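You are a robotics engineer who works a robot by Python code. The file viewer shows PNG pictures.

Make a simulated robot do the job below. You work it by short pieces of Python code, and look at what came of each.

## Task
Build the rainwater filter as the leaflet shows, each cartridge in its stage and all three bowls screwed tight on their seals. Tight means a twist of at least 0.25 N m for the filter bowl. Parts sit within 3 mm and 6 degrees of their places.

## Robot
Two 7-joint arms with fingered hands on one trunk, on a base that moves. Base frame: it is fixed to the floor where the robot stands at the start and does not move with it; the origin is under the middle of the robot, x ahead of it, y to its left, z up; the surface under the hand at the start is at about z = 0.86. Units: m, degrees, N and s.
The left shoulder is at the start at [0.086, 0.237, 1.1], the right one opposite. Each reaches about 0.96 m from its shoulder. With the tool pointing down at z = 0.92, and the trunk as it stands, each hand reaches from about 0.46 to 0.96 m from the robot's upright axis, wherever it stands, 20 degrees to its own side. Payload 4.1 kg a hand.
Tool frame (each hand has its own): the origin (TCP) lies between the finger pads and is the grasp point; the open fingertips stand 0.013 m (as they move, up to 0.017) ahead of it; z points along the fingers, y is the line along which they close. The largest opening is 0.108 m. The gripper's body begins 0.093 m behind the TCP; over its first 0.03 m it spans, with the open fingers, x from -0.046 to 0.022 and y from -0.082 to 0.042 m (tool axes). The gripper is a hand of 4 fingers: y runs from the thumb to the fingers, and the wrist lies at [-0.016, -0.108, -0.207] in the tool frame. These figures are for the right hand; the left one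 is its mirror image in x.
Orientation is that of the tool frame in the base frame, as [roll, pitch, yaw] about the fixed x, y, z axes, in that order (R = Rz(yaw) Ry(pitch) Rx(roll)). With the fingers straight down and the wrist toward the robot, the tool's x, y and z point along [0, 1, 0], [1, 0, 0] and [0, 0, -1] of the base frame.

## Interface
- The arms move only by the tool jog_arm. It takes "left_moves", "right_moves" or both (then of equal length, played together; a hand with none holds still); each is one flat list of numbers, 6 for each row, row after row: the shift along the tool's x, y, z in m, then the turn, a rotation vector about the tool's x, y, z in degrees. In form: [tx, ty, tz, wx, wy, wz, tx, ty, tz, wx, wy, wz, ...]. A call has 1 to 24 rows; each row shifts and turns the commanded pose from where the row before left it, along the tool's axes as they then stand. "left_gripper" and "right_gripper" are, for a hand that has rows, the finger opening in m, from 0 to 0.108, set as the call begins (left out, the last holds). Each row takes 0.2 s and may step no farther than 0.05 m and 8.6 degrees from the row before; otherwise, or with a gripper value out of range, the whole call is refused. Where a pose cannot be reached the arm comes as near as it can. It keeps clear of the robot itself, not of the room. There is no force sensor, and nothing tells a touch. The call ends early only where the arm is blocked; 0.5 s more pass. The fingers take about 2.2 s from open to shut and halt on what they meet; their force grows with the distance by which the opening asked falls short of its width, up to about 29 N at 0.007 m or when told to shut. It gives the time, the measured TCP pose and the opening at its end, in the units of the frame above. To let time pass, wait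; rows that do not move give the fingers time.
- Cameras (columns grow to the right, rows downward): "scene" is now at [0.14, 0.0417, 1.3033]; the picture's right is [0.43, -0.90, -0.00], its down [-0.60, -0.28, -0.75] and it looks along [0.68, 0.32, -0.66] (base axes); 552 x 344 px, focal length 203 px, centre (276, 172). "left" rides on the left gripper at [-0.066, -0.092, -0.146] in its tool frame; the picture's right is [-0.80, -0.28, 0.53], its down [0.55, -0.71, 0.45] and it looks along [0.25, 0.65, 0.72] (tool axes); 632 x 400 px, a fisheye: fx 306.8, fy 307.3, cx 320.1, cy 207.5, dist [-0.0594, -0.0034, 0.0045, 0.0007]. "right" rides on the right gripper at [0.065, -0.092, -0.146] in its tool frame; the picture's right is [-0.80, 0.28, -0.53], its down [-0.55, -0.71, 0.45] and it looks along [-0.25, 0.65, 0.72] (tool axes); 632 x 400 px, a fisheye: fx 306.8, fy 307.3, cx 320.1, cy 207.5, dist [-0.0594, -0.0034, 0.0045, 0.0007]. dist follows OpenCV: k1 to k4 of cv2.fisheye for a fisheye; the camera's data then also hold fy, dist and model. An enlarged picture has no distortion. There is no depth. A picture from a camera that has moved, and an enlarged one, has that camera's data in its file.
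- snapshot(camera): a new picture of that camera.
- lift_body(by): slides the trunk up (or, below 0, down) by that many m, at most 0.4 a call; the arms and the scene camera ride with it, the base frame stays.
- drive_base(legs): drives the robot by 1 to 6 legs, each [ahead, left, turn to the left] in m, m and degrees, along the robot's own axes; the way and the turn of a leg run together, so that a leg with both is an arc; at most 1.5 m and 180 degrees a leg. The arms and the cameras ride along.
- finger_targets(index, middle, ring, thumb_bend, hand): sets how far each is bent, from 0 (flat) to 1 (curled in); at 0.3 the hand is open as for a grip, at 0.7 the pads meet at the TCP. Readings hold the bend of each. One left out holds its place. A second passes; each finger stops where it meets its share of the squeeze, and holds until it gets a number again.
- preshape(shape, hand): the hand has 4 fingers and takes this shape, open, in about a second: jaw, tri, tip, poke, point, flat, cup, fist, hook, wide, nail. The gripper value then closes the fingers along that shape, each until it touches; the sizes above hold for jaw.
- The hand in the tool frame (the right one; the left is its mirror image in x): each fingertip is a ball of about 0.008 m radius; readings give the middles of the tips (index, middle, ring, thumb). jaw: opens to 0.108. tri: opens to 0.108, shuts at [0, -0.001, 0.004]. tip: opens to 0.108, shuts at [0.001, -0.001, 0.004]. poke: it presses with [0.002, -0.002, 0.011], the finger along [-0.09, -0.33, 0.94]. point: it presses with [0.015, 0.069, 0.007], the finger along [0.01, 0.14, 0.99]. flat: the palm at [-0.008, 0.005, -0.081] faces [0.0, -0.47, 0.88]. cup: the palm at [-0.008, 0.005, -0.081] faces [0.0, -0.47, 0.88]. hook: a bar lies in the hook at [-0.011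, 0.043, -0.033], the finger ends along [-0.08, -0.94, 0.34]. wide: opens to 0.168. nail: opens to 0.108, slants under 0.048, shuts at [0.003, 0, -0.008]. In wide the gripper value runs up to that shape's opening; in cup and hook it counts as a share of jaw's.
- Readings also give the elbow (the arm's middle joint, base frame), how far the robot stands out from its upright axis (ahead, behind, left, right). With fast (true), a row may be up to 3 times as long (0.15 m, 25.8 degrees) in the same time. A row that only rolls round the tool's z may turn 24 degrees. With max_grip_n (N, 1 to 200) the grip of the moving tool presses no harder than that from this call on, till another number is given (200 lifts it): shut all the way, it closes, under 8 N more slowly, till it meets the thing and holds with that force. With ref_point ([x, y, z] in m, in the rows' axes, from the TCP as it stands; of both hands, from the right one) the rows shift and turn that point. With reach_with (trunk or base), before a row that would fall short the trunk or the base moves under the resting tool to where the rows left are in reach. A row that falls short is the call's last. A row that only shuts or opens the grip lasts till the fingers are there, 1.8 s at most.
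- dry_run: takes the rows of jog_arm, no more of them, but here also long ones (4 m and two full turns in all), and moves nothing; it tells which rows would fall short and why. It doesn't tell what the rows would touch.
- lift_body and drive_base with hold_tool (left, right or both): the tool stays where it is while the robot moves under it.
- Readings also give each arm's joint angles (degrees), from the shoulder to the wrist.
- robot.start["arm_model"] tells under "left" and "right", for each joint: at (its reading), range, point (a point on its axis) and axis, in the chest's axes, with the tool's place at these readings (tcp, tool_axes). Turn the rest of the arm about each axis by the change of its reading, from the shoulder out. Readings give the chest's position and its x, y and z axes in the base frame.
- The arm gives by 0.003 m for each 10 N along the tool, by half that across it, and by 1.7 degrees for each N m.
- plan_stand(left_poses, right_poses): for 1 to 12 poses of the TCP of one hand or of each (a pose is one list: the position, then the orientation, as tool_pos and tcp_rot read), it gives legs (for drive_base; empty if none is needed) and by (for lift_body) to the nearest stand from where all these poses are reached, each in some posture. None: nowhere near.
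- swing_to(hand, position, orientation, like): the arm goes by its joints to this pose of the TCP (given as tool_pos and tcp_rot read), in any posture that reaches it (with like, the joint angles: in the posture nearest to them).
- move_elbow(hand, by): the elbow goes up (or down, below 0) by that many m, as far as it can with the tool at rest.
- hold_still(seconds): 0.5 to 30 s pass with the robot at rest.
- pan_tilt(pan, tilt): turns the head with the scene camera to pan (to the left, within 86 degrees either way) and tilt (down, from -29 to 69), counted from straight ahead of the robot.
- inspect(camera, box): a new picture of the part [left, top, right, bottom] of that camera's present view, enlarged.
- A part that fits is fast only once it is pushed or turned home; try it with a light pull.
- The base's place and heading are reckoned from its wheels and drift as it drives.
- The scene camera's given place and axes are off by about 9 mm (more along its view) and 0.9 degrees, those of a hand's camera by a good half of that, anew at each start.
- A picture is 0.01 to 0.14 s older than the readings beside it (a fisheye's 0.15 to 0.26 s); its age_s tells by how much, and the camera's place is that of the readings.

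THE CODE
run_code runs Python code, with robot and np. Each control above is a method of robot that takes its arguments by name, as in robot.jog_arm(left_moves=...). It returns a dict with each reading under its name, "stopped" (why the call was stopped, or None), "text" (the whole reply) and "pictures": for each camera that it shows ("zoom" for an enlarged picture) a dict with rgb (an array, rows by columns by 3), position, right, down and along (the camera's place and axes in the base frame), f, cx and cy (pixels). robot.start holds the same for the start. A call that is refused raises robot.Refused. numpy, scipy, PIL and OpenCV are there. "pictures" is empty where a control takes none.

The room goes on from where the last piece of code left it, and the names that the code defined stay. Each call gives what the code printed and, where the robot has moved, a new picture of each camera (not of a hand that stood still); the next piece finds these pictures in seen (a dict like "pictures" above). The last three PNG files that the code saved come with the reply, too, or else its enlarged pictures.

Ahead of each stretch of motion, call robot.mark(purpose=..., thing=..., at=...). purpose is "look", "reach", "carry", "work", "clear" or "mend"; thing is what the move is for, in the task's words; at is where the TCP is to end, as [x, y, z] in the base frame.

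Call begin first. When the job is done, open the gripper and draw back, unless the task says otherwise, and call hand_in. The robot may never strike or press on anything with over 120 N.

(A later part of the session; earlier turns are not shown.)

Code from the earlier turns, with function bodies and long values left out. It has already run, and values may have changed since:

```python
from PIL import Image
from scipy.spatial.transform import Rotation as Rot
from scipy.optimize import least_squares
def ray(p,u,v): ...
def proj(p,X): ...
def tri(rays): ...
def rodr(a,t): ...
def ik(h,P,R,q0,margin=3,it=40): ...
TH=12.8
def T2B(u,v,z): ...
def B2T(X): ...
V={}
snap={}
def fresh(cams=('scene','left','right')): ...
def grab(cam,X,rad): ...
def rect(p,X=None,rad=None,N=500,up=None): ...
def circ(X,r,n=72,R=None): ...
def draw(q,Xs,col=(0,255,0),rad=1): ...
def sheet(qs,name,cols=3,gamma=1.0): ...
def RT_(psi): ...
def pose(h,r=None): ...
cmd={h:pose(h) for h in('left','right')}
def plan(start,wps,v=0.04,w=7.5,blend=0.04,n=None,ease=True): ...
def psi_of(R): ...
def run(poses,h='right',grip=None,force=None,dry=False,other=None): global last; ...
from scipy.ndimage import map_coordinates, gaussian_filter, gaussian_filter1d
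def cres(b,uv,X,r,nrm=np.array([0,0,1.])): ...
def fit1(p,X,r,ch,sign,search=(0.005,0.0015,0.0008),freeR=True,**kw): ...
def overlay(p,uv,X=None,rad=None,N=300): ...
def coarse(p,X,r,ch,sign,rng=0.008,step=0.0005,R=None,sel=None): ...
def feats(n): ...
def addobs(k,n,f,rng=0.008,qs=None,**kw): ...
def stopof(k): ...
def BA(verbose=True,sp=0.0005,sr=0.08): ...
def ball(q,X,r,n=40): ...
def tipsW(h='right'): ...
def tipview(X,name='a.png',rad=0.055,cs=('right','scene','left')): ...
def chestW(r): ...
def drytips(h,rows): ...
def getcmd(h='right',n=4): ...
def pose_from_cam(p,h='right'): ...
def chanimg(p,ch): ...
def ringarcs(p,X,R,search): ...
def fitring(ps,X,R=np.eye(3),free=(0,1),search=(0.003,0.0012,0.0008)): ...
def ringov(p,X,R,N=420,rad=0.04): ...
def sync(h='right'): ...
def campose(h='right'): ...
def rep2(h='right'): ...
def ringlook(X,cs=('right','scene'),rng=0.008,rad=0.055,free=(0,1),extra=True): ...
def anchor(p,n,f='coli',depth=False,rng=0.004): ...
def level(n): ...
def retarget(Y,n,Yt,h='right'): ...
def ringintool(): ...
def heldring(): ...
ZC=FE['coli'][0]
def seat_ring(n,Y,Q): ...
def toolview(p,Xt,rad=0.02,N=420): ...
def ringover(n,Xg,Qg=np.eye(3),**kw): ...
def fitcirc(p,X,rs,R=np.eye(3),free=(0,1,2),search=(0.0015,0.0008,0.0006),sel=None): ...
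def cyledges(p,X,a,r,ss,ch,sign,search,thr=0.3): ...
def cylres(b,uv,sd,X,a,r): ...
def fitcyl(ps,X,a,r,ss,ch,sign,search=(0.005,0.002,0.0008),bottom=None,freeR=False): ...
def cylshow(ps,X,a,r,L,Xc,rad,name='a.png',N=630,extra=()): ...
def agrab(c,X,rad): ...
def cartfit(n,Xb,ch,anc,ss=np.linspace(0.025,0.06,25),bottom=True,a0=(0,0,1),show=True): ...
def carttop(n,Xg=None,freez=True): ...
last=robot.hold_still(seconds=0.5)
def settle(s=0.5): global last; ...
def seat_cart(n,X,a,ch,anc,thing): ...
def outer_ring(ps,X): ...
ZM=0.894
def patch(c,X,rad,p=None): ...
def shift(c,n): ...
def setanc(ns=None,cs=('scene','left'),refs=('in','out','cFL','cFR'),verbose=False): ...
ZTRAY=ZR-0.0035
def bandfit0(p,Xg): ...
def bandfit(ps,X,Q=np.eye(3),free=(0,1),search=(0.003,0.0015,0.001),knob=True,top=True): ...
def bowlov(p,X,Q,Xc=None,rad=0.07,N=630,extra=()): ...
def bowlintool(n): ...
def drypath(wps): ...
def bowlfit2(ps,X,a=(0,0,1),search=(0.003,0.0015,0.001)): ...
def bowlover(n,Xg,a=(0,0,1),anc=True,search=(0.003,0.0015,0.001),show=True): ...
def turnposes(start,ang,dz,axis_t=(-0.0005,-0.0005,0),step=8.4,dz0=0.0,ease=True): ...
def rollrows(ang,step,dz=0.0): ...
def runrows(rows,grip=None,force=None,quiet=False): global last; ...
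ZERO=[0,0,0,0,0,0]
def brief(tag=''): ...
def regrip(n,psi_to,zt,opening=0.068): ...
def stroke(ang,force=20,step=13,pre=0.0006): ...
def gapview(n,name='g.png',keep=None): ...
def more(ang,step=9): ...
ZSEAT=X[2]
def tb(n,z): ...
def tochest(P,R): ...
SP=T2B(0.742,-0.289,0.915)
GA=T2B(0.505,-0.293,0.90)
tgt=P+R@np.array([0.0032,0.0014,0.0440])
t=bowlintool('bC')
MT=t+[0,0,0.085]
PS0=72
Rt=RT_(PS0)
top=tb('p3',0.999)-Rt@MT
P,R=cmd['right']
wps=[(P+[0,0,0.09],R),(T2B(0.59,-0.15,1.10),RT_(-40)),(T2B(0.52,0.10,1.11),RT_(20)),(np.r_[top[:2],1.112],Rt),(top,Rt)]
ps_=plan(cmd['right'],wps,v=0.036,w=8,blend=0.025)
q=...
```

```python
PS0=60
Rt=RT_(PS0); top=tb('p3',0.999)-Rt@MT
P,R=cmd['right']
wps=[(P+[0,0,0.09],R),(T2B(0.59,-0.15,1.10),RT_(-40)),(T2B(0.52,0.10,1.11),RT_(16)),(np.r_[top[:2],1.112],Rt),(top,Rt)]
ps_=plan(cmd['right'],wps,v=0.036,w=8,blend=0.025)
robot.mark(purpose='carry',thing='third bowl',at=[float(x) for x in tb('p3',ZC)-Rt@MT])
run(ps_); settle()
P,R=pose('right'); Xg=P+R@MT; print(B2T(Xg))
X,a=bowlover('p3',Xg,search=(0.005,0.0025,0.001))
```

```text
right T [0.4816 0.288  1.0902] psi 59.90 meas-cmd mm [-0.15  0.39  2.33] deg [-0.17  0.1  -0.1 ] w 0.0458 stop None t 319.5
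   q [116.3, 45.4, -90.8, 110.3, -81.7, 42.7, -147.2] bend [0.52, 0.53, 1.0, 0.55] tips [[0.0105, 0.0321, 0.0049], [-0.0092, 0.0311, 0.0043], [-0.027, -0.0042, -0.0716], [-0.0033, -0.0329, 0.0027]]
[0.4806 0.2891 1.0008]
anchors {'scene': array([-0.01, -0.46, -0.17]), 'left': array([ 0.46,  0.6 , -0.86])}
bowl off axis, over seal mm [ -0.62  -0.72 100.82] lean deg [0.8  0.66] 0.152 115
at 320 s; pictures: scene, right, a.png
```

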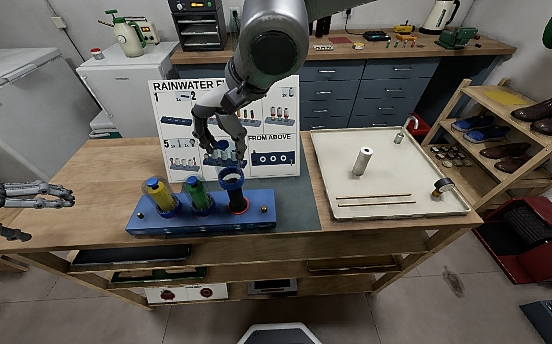

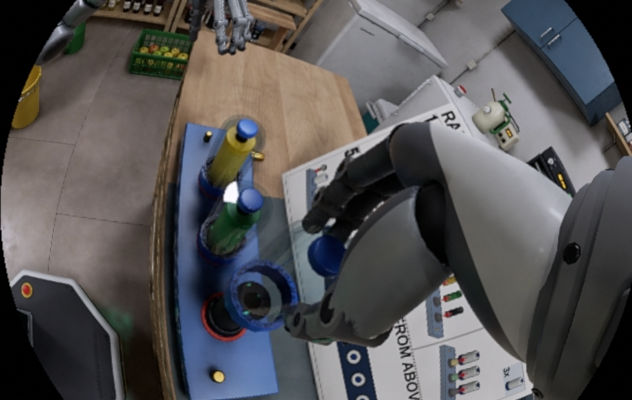

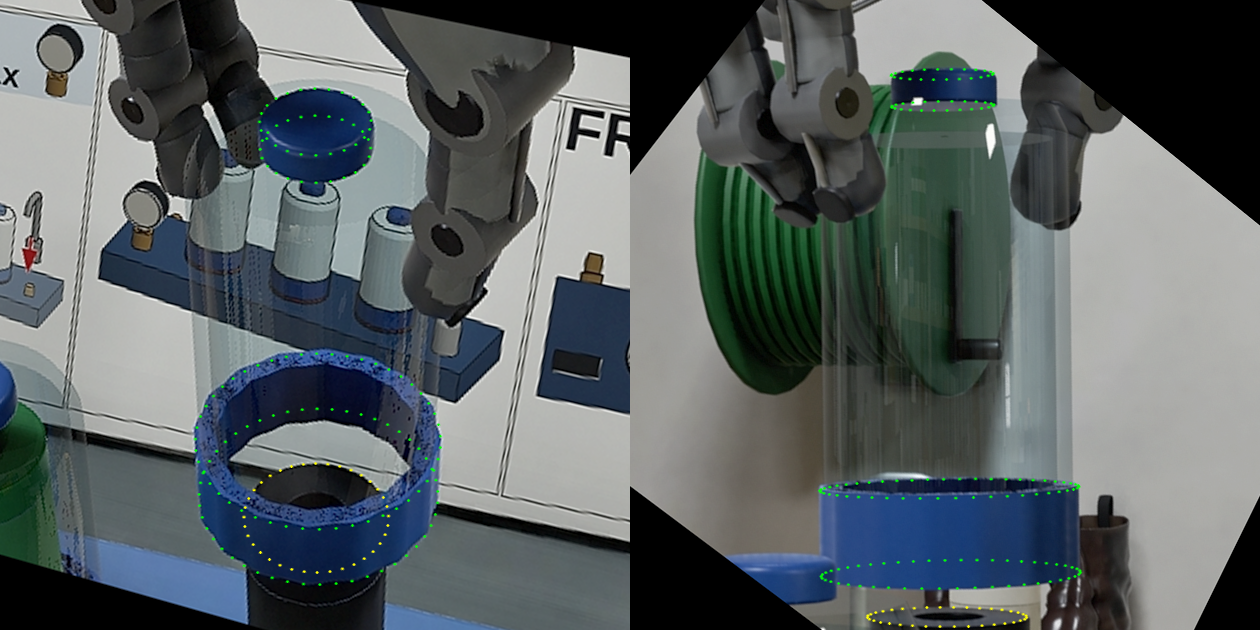

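```python
V['K_right_out']=grab('right',tb('out',0.902),0.02)
a7=np.r_[a[:2]*0.75,1]; a7/=np.linalg.norm(a7)
Xt=tb('p3',ZC+0.004); P1,R1=retarget(X,a7,Xt)
ps_=plan(cmd['right'],[(P1+[0,0,0.07],R1),(P1,R1)],v=0.02,blend=0.005)
run(ps_); settle(); X,a=bowlover('p3',Xt)
V['L_right_out']=grab('right',tb('out',0.902),0.02)
```

```text
right T [0.4798 0.2887 1.0059] psi 59.70 meas-cmd mm [-1.62  1.16  2.41] deg [-0.25  0.23 -0.3 ] w 0.0458 stop None t 322.5
   q [112.1, 40.9, -95.8, 113.5, -98.0, 37.1, -134.2] bend [0.52, 0.53, 1.0, 0.55] tips [[0.0105, 0.0321, 0.0049], [-0.0092, 0.0311, 0.0043], [-0.027, -0.0042, -0.0716], [-0.0033, -0.0329, 0.0027]]
anchors {'scene': array([-0.06, -0.48, -0.2 ]), 'left': array([ 0.6 ,  0.71, -0.98])}
bowl off axis, over seal mm [-1.14  0.47 16.86] lean deg [0.11 0.25] 0.123 126
at 323 s; pictures: scene, right, a.png
```

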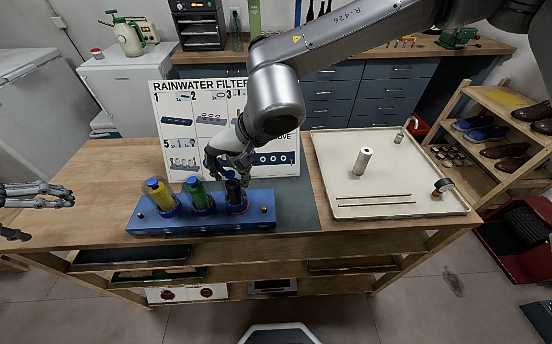

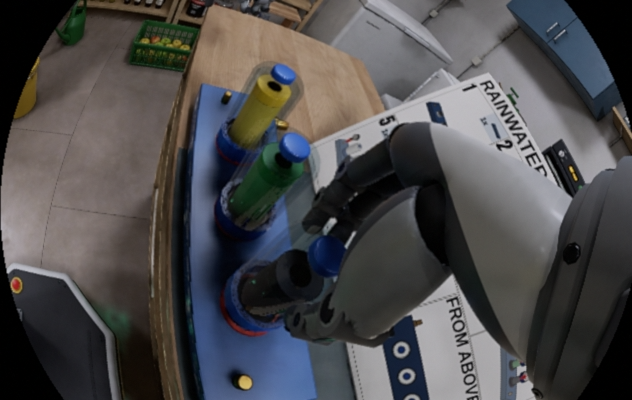

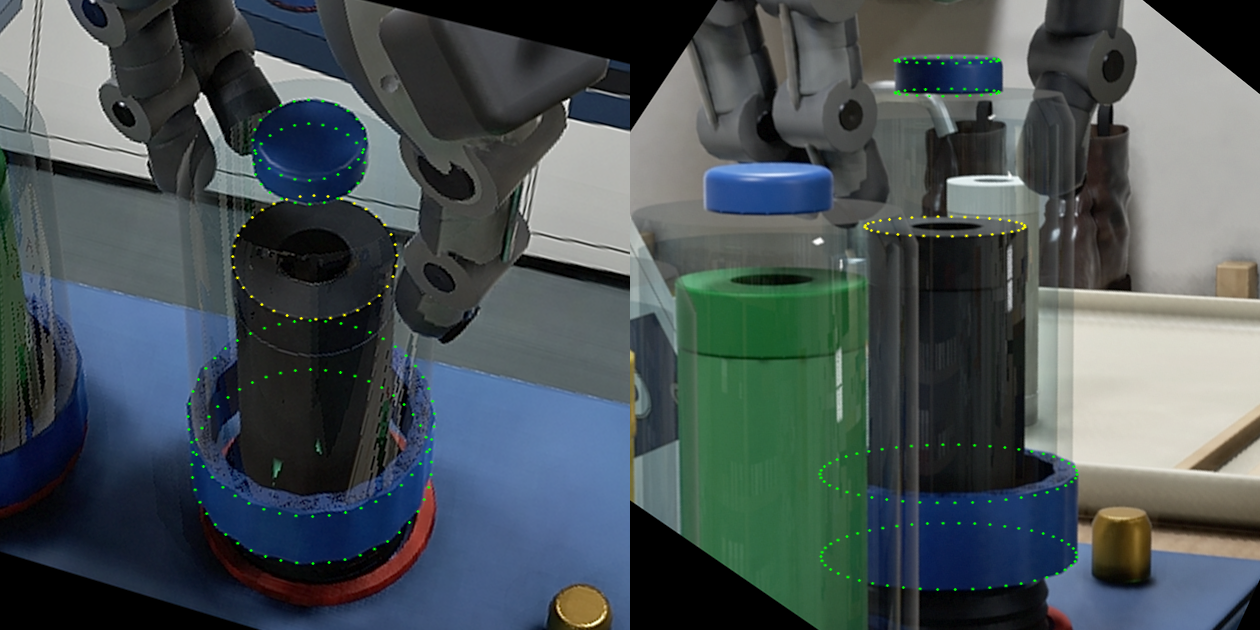

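```python
Xt=tb('p3',ZC-0.0025)+T2B(-0.0003,-0.0001,0)
P1,R1=retarget(X,np.array([0,0,1.]),Xt)
run(plan(cmd['right'],[(P1+[0,0,0.005],R1),(P1,R1)],v=0.003,blend=0.0005,n=3))
robot.mark(purpose='work',thing='third bowl',at=[float(x) for x in tb('p3',0.987)])
runrows(rollrows(-120,12,dz=-0.0013),quiet=True); brief('turn'); print(last['right_joint angles'])
settle(); X,a=bowlover('p3',tb('p3',ZC-0.001))
```

```text
right T [0.4818 0.2877 1.0018] psi 59.80 meas-cmd mm [-0.43  0.76  5.24] deg [-0.16  0.17 -0.2 ] w 0.046 stop None t 324.1
   q [112.4, 40.7, -96.9, 113.5, -98.5, 36.1, -133.8] bend [0.52, 0.53, 1.0, 0.55] tips [[0.0105, 0.0321, 0.0049], [-0.0101, 0.0306, 0.0039], [-0.027, -0.0042, -0.0716], [-0.0033, -0.0329, 0.0027]]
turn psi -60.1 z 0.9994 err mm [-2.7  1.2  4.1] deg [-0.4  -0.16 -0.1 ] w 0.046 tips x [0.0105, -0.0095, -0.027, -0.003] t 326.8 None
[119.3, 13.5, -96.4, 91.0, -78.9, 97.7, -26.1]
anchors {'scene': array([-0.01, -0.43, -0.13]), 'left': array([ 0.54,  0.72, -1.02])}
bowl off axis, over seal mm [ 0.14 -0.01 11.04] lean deg [0.08 0.11] 0.096 111
at 327 s; pictures: scene, right, a.png
```

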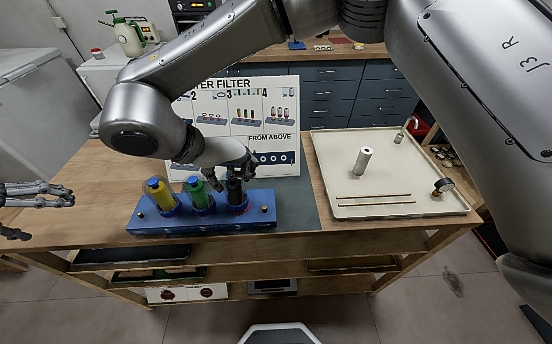

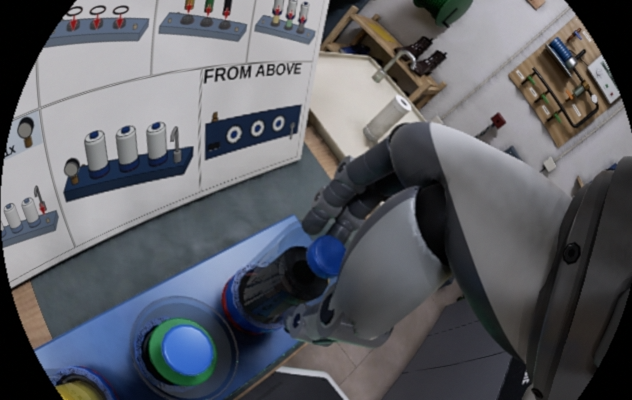

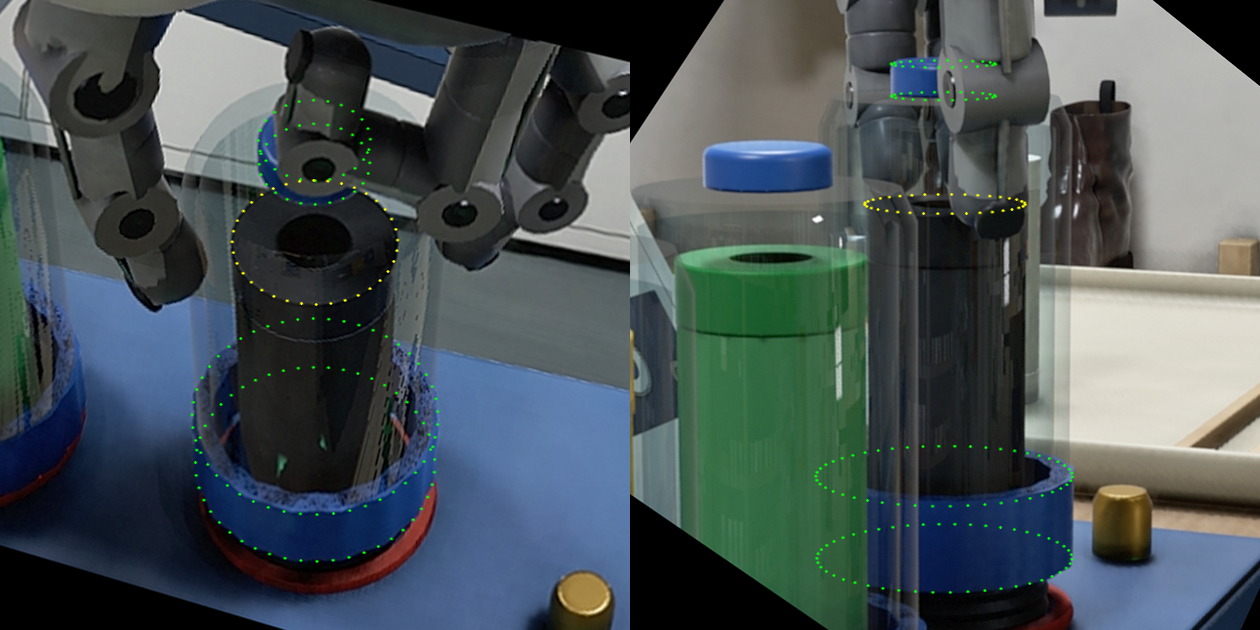

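```python
runrows(rollrows(-68,12,dz=0.0005),quiet=True); brief('turn'); print(last['right_joint angles'])
X=tb('p3',ZM+0.0035+0.0103)
for k in range(2):
    regrip('p3',62,X[2]+0.089,opening=0.063); print(last['right_joint angles']); stroke(190,step=14); X=X-[0,0,190/90000]
settle(); X,a=bowlover('p3',X)
```

```text
turn psi -127.9 z 0.9994 err mm [-3.6 -0.1  3.6] deg [0.06 0.17 0.1 ] w 0.0461 tips x [0.0089, -0.0102, -0.027, -0.003] t 329.2 None
[111.3, 12.5, -100.4, 72.1, -48.7, 103.3, 19.4]
back psi 62.0 z 0.9982 err mm [-2.2 -0.3  1.4] deg [-0.28 -0.53  0.  ] w 0.0628 tips x [0.0085, -0.0093, -0.0267, -0.0048] t 333.1 None
[110.9, 40.5, -95.9, 113.2, -97.4, 36.7, -137.7]
turn psi -128.3 z 0.9944 err mm [ 0.3  0.1 -0.7] deg [-0.16  0.12 -0.3 ] w 0.0465 tips x [0.0095, -0.0095, -0.0278, -0.0025] t 337.8 None
back psi 62.2 z 0.9970 err mm [-1.8  0.8  2.3] deg [-0.32 -0.17  0.2 ] w 0.063 tips x [0.0102, -0.0097, -0.0272, -0.0036] t 341.7 None
[111.2, 40.2, -96.6, 112.8, -97.1, 35.9, -137.7]
turn psi -128.6 z 0.9939 err mm [0.4 0.4 0.9] deg [-0.16  0.12 -0.6 ] w 0.0461 tips x [0.0107, -0.0101, -0.0279, -0.0023] t 346.2 None
anchors {'scene': array([-0.07, -0.46, -0.2 ]), 'left': array([ 0.52,  0.68, -1.  ])}
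bowl off axis, over seal mm [ 0.11 -0.3   6.66] lean deg [-0.89  1.7 ] 0.128 106
at 347 s; pictures: scene, right, a.png
```

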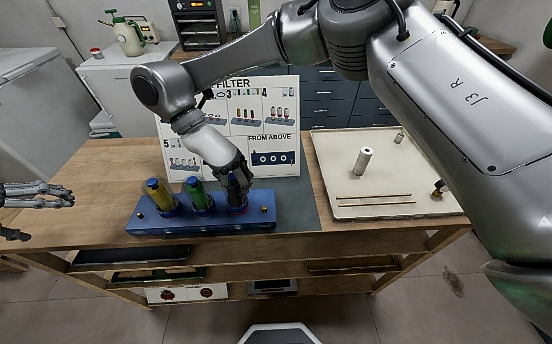

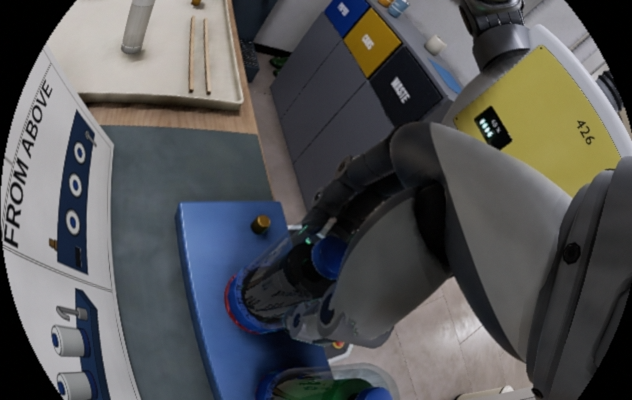

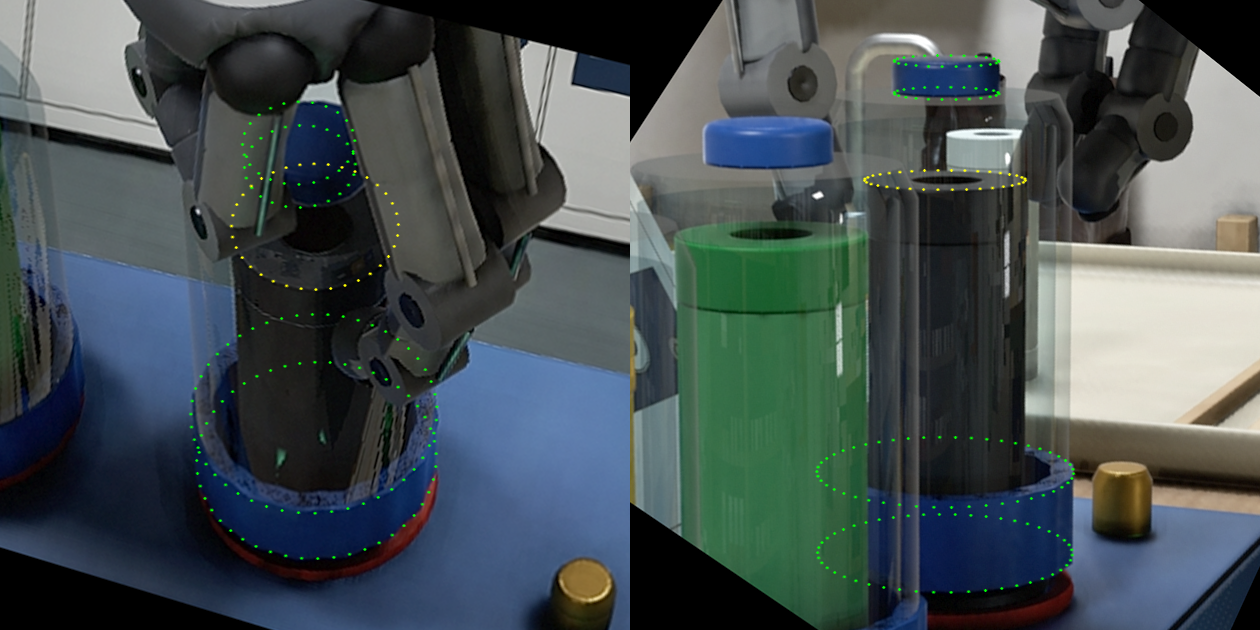

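```python
X=tb('p3',ZM+0.0035+0.0062)
for k in range(2):
    regrip('p3',62,X[2]+0.089,opening=0.063); stroke(190,step=14); X=X-[0,0,190/90000]
settle(); X,a=bowlover('p3',X); G0=gapview('p3')
```

```text
back psi 61.9 z 0.9940 err mm [-0.3 -0.5  1.3] deg [-0.23 -0.22 -0.1 ] w 0.0633 tips x [0.0106, -0.0088, -0.0271, -0.0038] t 350.6 None
turn psi -128.4 z 0.9913 err mm [-0.4  0.8  0.3] deg [-0.2 -0.1 -0.4] w 0.0459 tips x [0.0107, -0.0097, -0.028, -0.0029] t 354.9 None
back psi 61.9 z 0.9901 err mm [-0.2 -0.4 -0.5] deg [-0.01 -0.45 -0.1 ] w 0.063 tips x [0.0086, -0.0102, -0.0264, -0.0045] t 358.8 None
turn psi -128.3 z 0.9893 err mm [-0.7 -0.3  0.4] deg [-0.   0.  -0.3] w 0.046 tips x [0.0115, -0.0094, -0.0268, -0.003] t 363.1 None
anchors {'scene': array([-0.12, -0.45, -0.2 ]), 'left': array([ 0.58,  0.7 , -0.96])}
bowl off axis, over seal mm [ 0.04 -0.27  1.92] lean deg [ 0.15 -0.38] 0.234 112
at 364 s; pictures: scene, right, a.png, g.png
```

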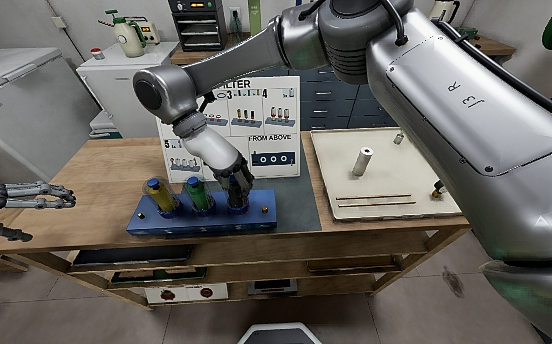

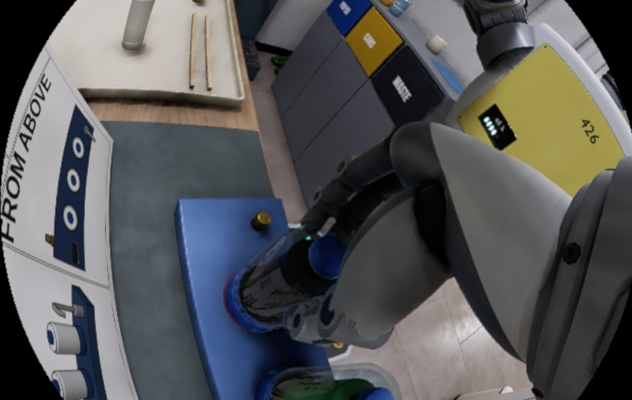

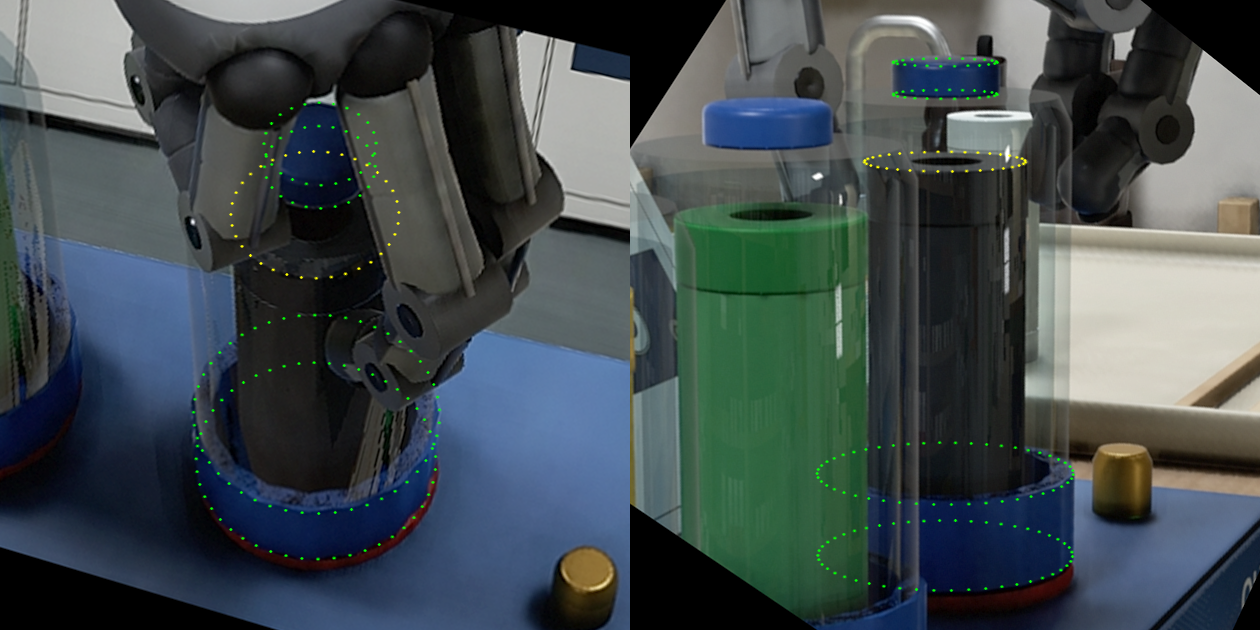

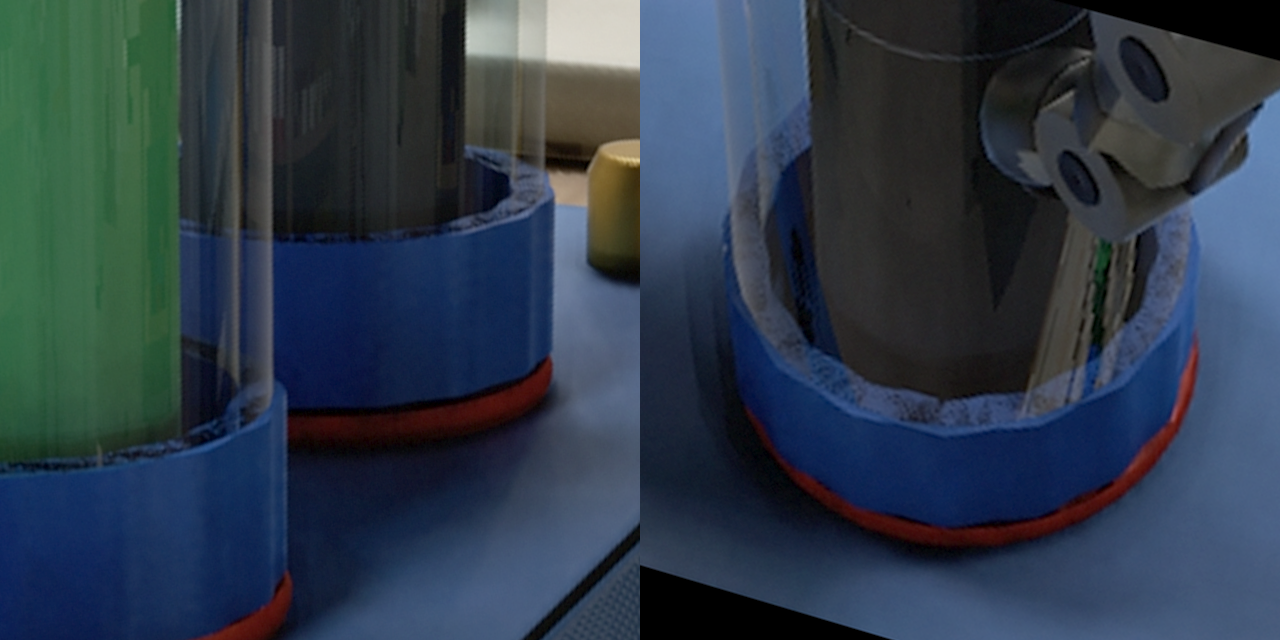

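```python
regrip('p3',62,X[2]+0.089,opening=0.063); stroke(160,step=13); X=tb('p3',ZSEAT)
settle(); brief('rest'); setanc(verbose=True); X,a=bowlover('p3',X,anc=False,show=False); G1=gapview('p3')
```

```text
back psi 62.0 z 0.9898 err mm [-1.2  0.1  1.4] deg [-0.36 -0.04 -0.  ] w 0.0631 tips x [0.011, -0.0087, -0.0269, -0.0041] t 367.7 None
turn psi -97.4 z 0.9880 err mm [-0.1  0.4  1.1] deg [-0.1   0.01  0.6 ] w 0.0457 tips x [0.0114, -0.008, -0.027, -0.0031] t 371.8 None
rest psi -97.3 z 0.9880 err mm [-0.1  0.5  1.1] deg [-0.21 -0.07  0.7 ] w 0.0457 tips x [0.0107, -0.0082, -0.027, -0.0031] t 372.3 None
scene in [ 0.05 -0.31 -0.2 ] 0.95
scene out [-0.16 -0.45 -0.12] 0.98
scene cFL [-0.04 -0.3  -0.26] 0.94
scene cFR [-0.11 -0.46 -0.06] 0.95
left in [ 0.58  0.85 -0.69] 0.95
left out [ 0.37  0.51 -1.45] 0.91
left cFL [ 0.67  0.98 -0.67] 0.98
left cFR [ 0.36  0.53 -1.6 ] 0.97
anchors {'scene': array([-0.08, -0.38, -0.16]), 'left': array([ 0.48,  0.69, -1.07])}
bowl off axis, over seal mm [ 0.1  -0.54  0.45] lean deg [-0.4   0.69] 0.187 107
at 372 s; pictures: scene, right, g.png
```

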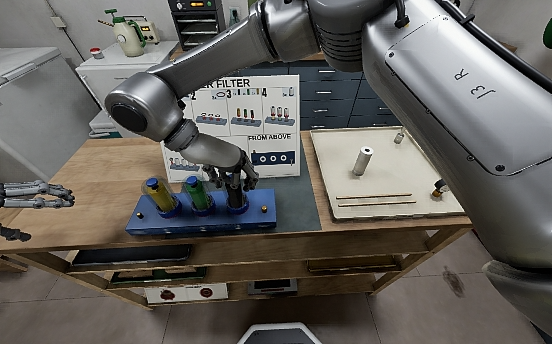

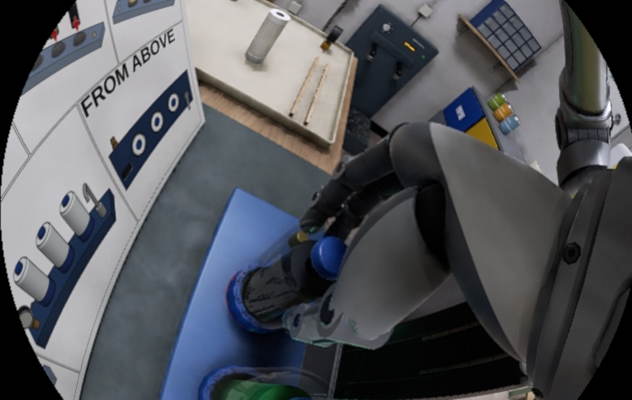

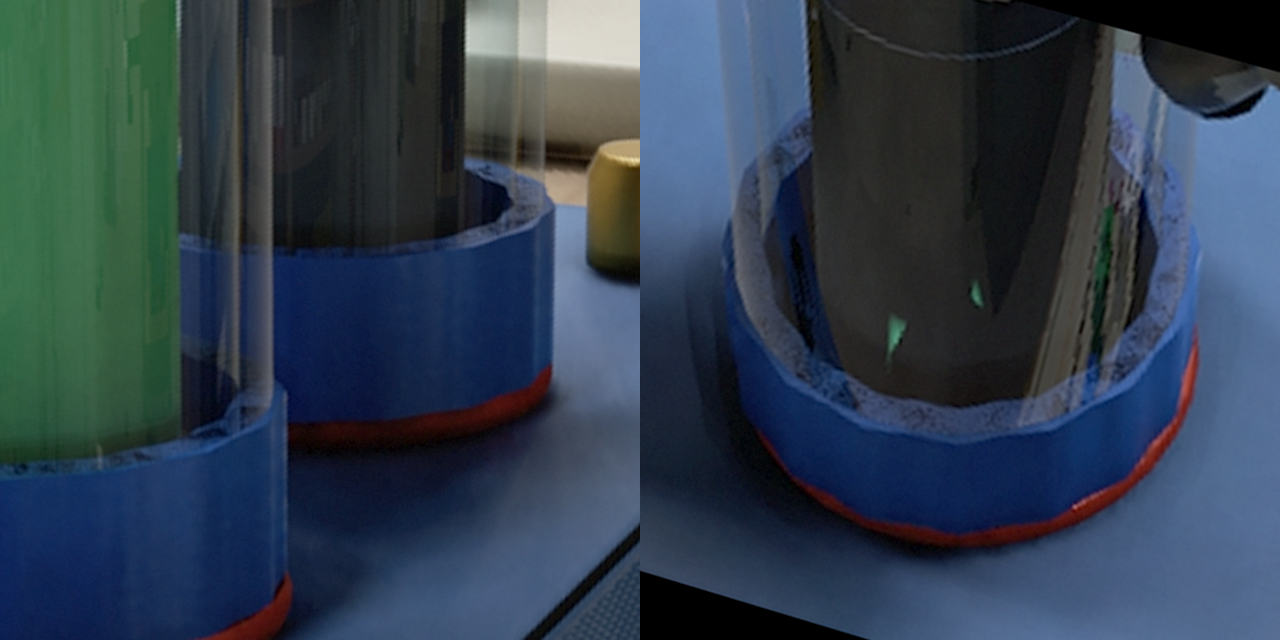

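```python
runrows([[0,0,0,0,0,5],[0,0,0,0,0,5]],quiet=True); brief('turn')
settle(); brief('rest'); setanc(verbose=False); X,a=bowlover('p3',X,anc=False,show=False); G2=gapview('p3')
sheet([G1[0],G2[0],G1[1],G2[1]],'g.png',2,gamma=0.6)
V['M_right_gauge']=grab('right',GA,0.05); V['M_scene_gauge']=grab('scene',GA,0.05)
sheet([rect(V['M_right_gauge'],N=600),rect(V['M_scene_gauge'],N=600)],'b.png',2,gamma=0.8)
```

```text
turn psi -107.0 z 0.9882 err mm [-0.2  0.5  1.3] deg [-0.35 -0.1   1.  ] w 0.0447 tips x [0.0122, -0.0086, -0.027, -0.0029] t 373.2 None
rest psi -107.7 z 0.9883 err mm [0.4 0.3 1.4] deg [-0.47 -0.16  0.3 ] w 0.0451 tips x [0.0122, -0.0086, -0.027, -0.0029] t 373.8 None
anchors {'scene': array([-0.08, -0.47, -0.18]), 'left': array([ 0.52,  0.72, -1.08])}
bowl off axis, over seal mm [ 0.11 -0.37  0.13] lean deg [-0.03 -0.05] 0.188 102
at 374 s; pictures: scene, right, g.png, b.png
```

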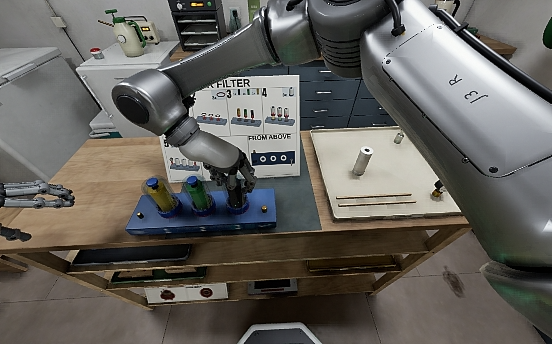

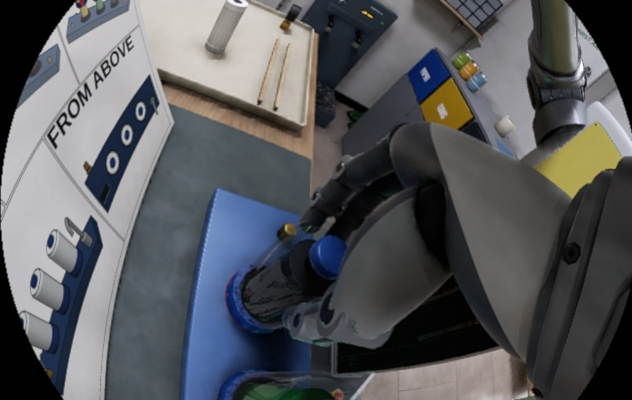

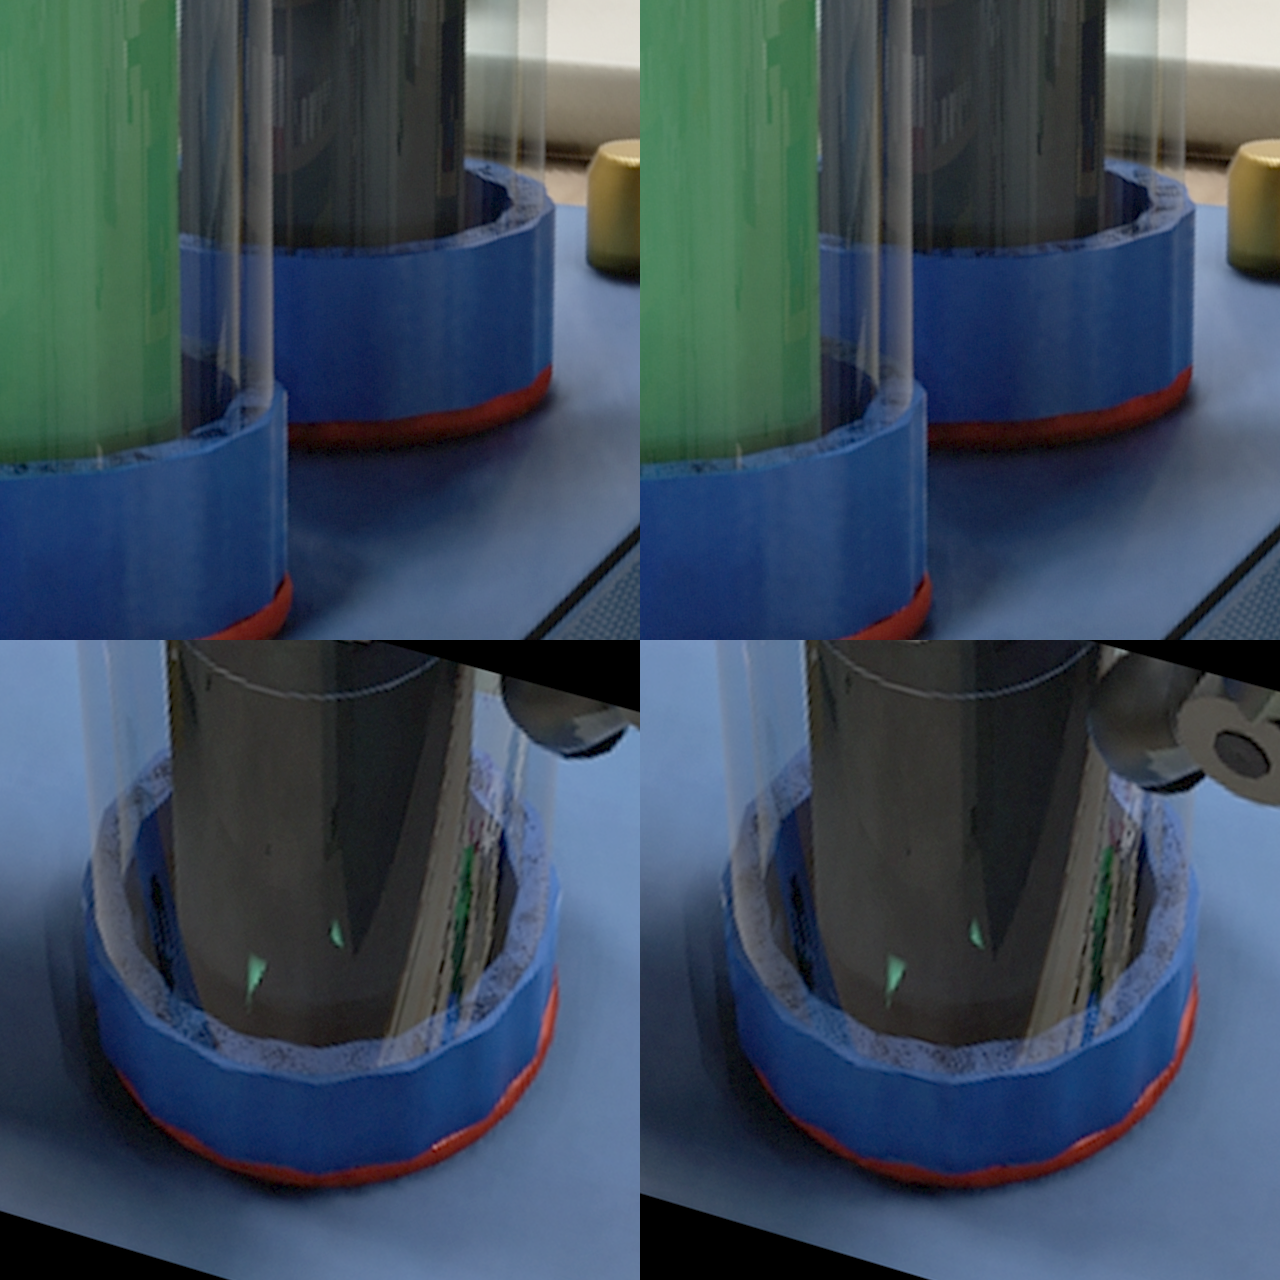

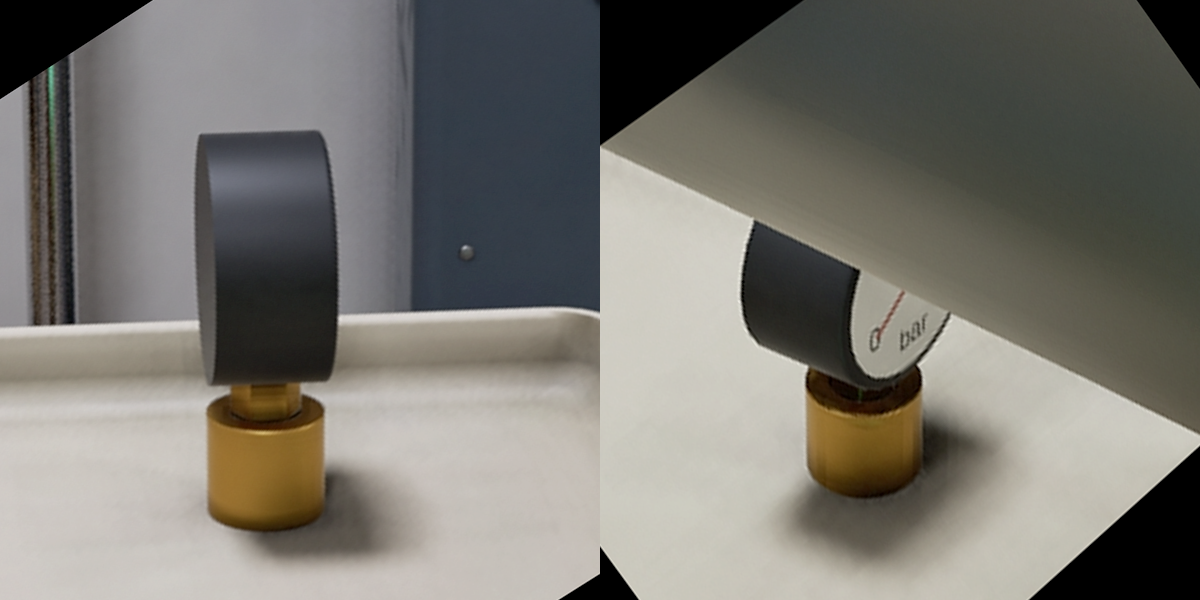

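```python
z1=robot.inspect(camera='scene',box=[245,130,305,180])['pictures']['zoom']
z2=robot.inspect(camera='right',box=[60,50,185,225])['pictures']['zoom']
z3=robot.inspect(camera='scene',box=[160,130,250,182])['pictures']['zoom']
Image.fromarray(z1['rgb']).save('a.png'); Image.fromarray(z2['rgb']).save('b.png'); Image.fromarray(z3['rgb']).save('c.png')
```

```text
at 374 s; pictures: a.png, b.png, c.png
```

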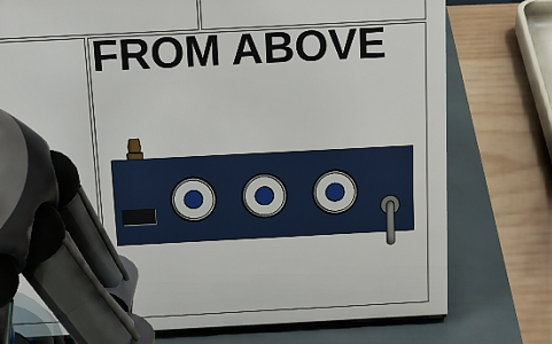

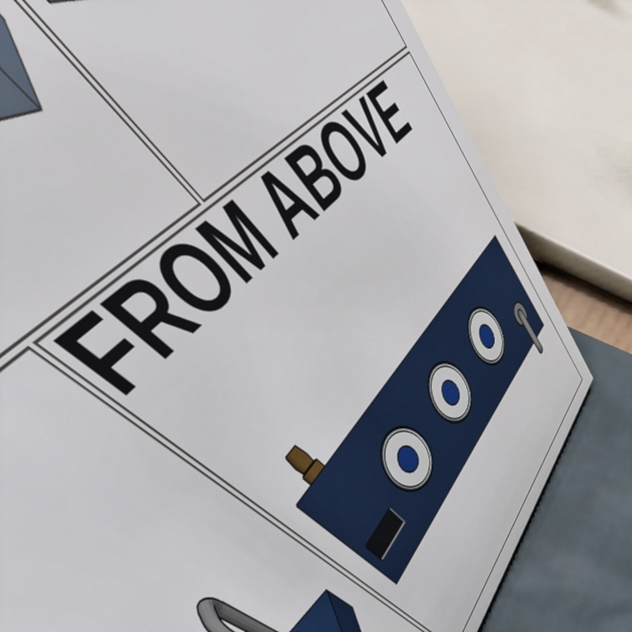

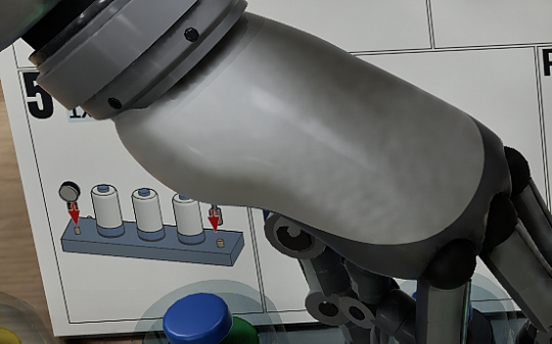

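```python
from scipy.spatial import ConvexHull
def hulledges(q,pts,ch,sign,sr,n=90,sel=None,thr=0.3):
    uv=proj(q,pts); h=ConvexHull(uv); Vv=uv[h.vertices]; V3=pts[h.vertices]
    seg=np.roll(Vv,-1,0)-Vv; L=np.linalg.norm(seg,axis=1); s=np.r_[0,np.cumsum(L)]
    img=gaussian_filter(chanimg(q,ch),1.3); H,W=img.shape
    sc=q['f']/np.linalg.norm(pts.mean(0)-q['position']); t=np.arange(-sr*sc,sr*sc+.01,0.25); out=[]
    for x in np.linspace(0,s[-1],n,endpoint=False):
        i=np.searchsorted(s,x,'right')-1; f=(x-s[i])/L[i]; p=Vv[i]+f*seg[i]; nr=np.array([seg[i,1],-seg[i,0]])/L[i]
        if nr@(p-Vv.mean(0))<0: nr=-nr
        P3=V3[i]+f*(V3[(i+1)%len(V3)]-V3[i])
        if sel is not None and not sel(P3,nr): continue
        w=p+np.outer(t,nr)
        if w.min()<2 or w[:,0].max()>W-2 or w[:,1].max()>H-2: continue
        g=np.gradient(gaussian_filter1d(map_coordinates(img,[w[:,1]-.5,w[:,0]-.5],order=1),2)); g=np.abs(g) if sign==0 else sign*g; k=np.argmax(g)
        if 0<k<len(t)-1: out.append(np.r_[w[k],nr,g[k]])
    if not out: return np.zeros((0,5)),sc
    out=np.array(out); return out[out[:,4]>thr*np.percentile(out[:,4],60)],sc
def hullfit(qs,model,x,free,search=(0.004,0.002,0.001,0.0006),prior=1e-3):
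    """model(x,j)-> list of (pts,ch,sign,sel); x dict, mm-like scaling through SCL"""
    x=dict(x)
    for it,sr in enumerate(search):
        E=[[hulledges(q,pt[0],pt[1],pt[2],sr,sel=pt[3]) for pt in model(x,j)] for j,q in enumerate(qs)]
        def un(d): y=dict(x); [y.__setitem__(k,x[k]+d[i]*(1 if k[0]=='a' else 0.001)) for i,k in enumerate(free)]; return y
        def f(d):
            y=un(d); r=[]
            for j,q in enumerate(qs):
                for pt,(e,sc) in zip(model(y,j),E[j]):
                    if len(e): r.append(((e[:,:2]*e[:,2:4]).sum(1)-(proj(q,pt[0])@e[:,2:4].T).max(0))/sc*1000)
            return np.r_[np.concatenate(r),d*prior]
        s=least_squares(f,np.zeros(len(free)),loss='cauchy',f_scale=0.5 if it==0 else 0.15,diff_step=None,jac='3-point'); x=un(s.x)
    r=np.abs(s.fun[:-len(free)]); return x,dict(med=round(float(np.median(r)),3),n=len(r),good=int((r<0.25).sum()))
def hullshow(qs,model,x,name='a.png',cols=2,gamma=0.75):
    out=[]
    for j,q in enumerate(qs):
        q=dict(q); q['rgb']=q['rgb'].copy()
        for pt in model(x,j): draw(q,pt[0][::3])
        out.append(q)
    sheet(out,name,cols,gamma)
def frame_of(x):
    """origin at the sleeve's mouth; x axis = front (dial / nozzle)"""
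    Rm=Rot.from_euler('z',TH,degrees=True).as_matrix()@Rot.from_rotvec(np.radians([-x.get('atv',0),x.get('atu',0),0])).as_matrix()@Rot.from_euler('z',180+x['ayaw'],degrees=True).as_matrix()
    return T2B(x['u'],x['v'],x['z']),Rm
FZ=np.array([[0,0,1],[1,0,0],[0,1,0]],float)   # circle normal along local x
def gauge(x,j=0):
    O,Rm=frame_of(x); W=lambda L:O+L@Rm.T; q=GQ[j]
    ring=lambda xo,r:circ([xo,0,x['hc']],r,120,FZ)
    disc=np.r_[ring(-x['tb'],x['R']),ring(x['tf']-x['ch'],x['R']),ring(x['tf'],x['R']-x['ch'])]
    sl=np.r_[circ([0,0,0],x['rs'],90),circ([0,0,x['hs']],x['rs'],90)]
    loc=lambda P:(P-O)@Rm
    parts=[(W(disc),'lum',+1,lambda P,n:loc(P)[2]>x['hc']-0.8*x['R']),(W(sl),'yb',-1,lambda P,n:loc(P)[2]<0.8*x['hs'])]
    d=q['position']-O
    if (d@Rm[:,0])/np.linalg.norm(d)>0.15: parts.append((W(ring(x['tf']+0.0003,x['rd'])),'lum',-1,None))
    return parts
_ch=chanimg
def chanimg(p,ch):
    im=p['rgb'].astype(float)
    if ch=='lum': return im.mean(2)
    if ch=='yb': return (im[...,0]-im[...,2])/(im.sum(2)+40)*300
    return _ch(p,ch)
GQ=[rect(V['M_right_gauge'],N=600),rect(V['I_scene_gauge'],N=600)]
B,e=tri([ray(GQ[0],266,517),ray(GQ[1],221*1.2,888*1.2-600)]); print(B2T(B),e)
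GX=dict(u=B2T(B)[0],v=B2T(B)[1],z=B[2],ayaw=0.,hc=0.044,R=0.021,tb=0.0105,tf=0.0105,ch=0.0015,rd=0.018,rs=0.0097,hs=0.018)
hullshow(GQ,gauge,GX)
```

```text
[ 0.5111 -0.2914  0.862 ] [0.0002, 0.0002]
at 374 s; pictures: a.png
```

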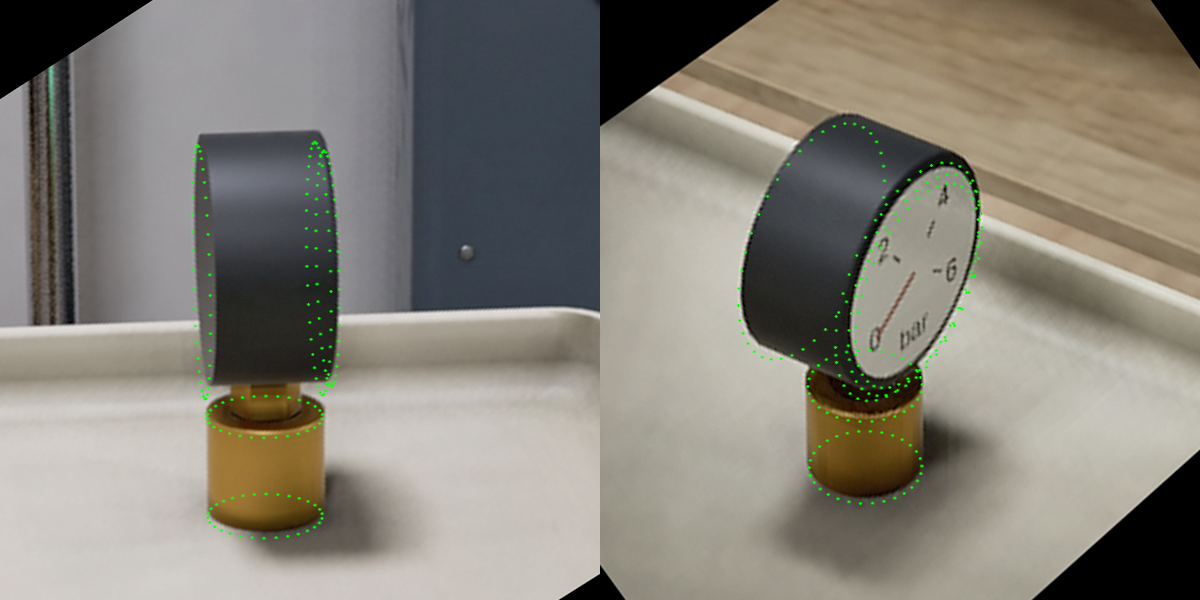

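```python
GX.update(z=0.8635,hc=0.0445,R=0.0205,hs=0.0175)
GX,info=hullfit(GQ,gauge,GX,['u','v','z','ayaw','hc','R','tb','tf','rd','rs'],search=(0.002,0.001,0.0006,0.0005)); print({k:round(float(v),4) for k,v in GX.items()},info)
for j in (0,1):
    G_=GQ; GQ=[G_[j]]; y,info=hullfit(GQ,gauge,GX,['u','z','ayaw'],search=(0.001,0.0005)); print(j,round(y['ayaw'],2),info); GQ=G_
hullshow(GQ,gauge,GX)
```

```text
{'u': 0.511, 'v': -0.2909, 'z': 0.8636, 'ayaw': 0.7335, 'hc': 0.0452, 'R': 0.0209, 'tb': 0.0099, 'tf': 0.0099, 'ch': 0.0015, 'rd': 0.0184, 'rs': 0.0096, 'hs': 0.0175} {'med': 0.041, 'n': 340, 'good': 307}
0 0.82 {'med': 0.026, 'n': 125, 'good': 111}
1 0.64 {'med': 0.042, 'n': 215, 'good': 196}
at 374 s; pictures: a.png
```

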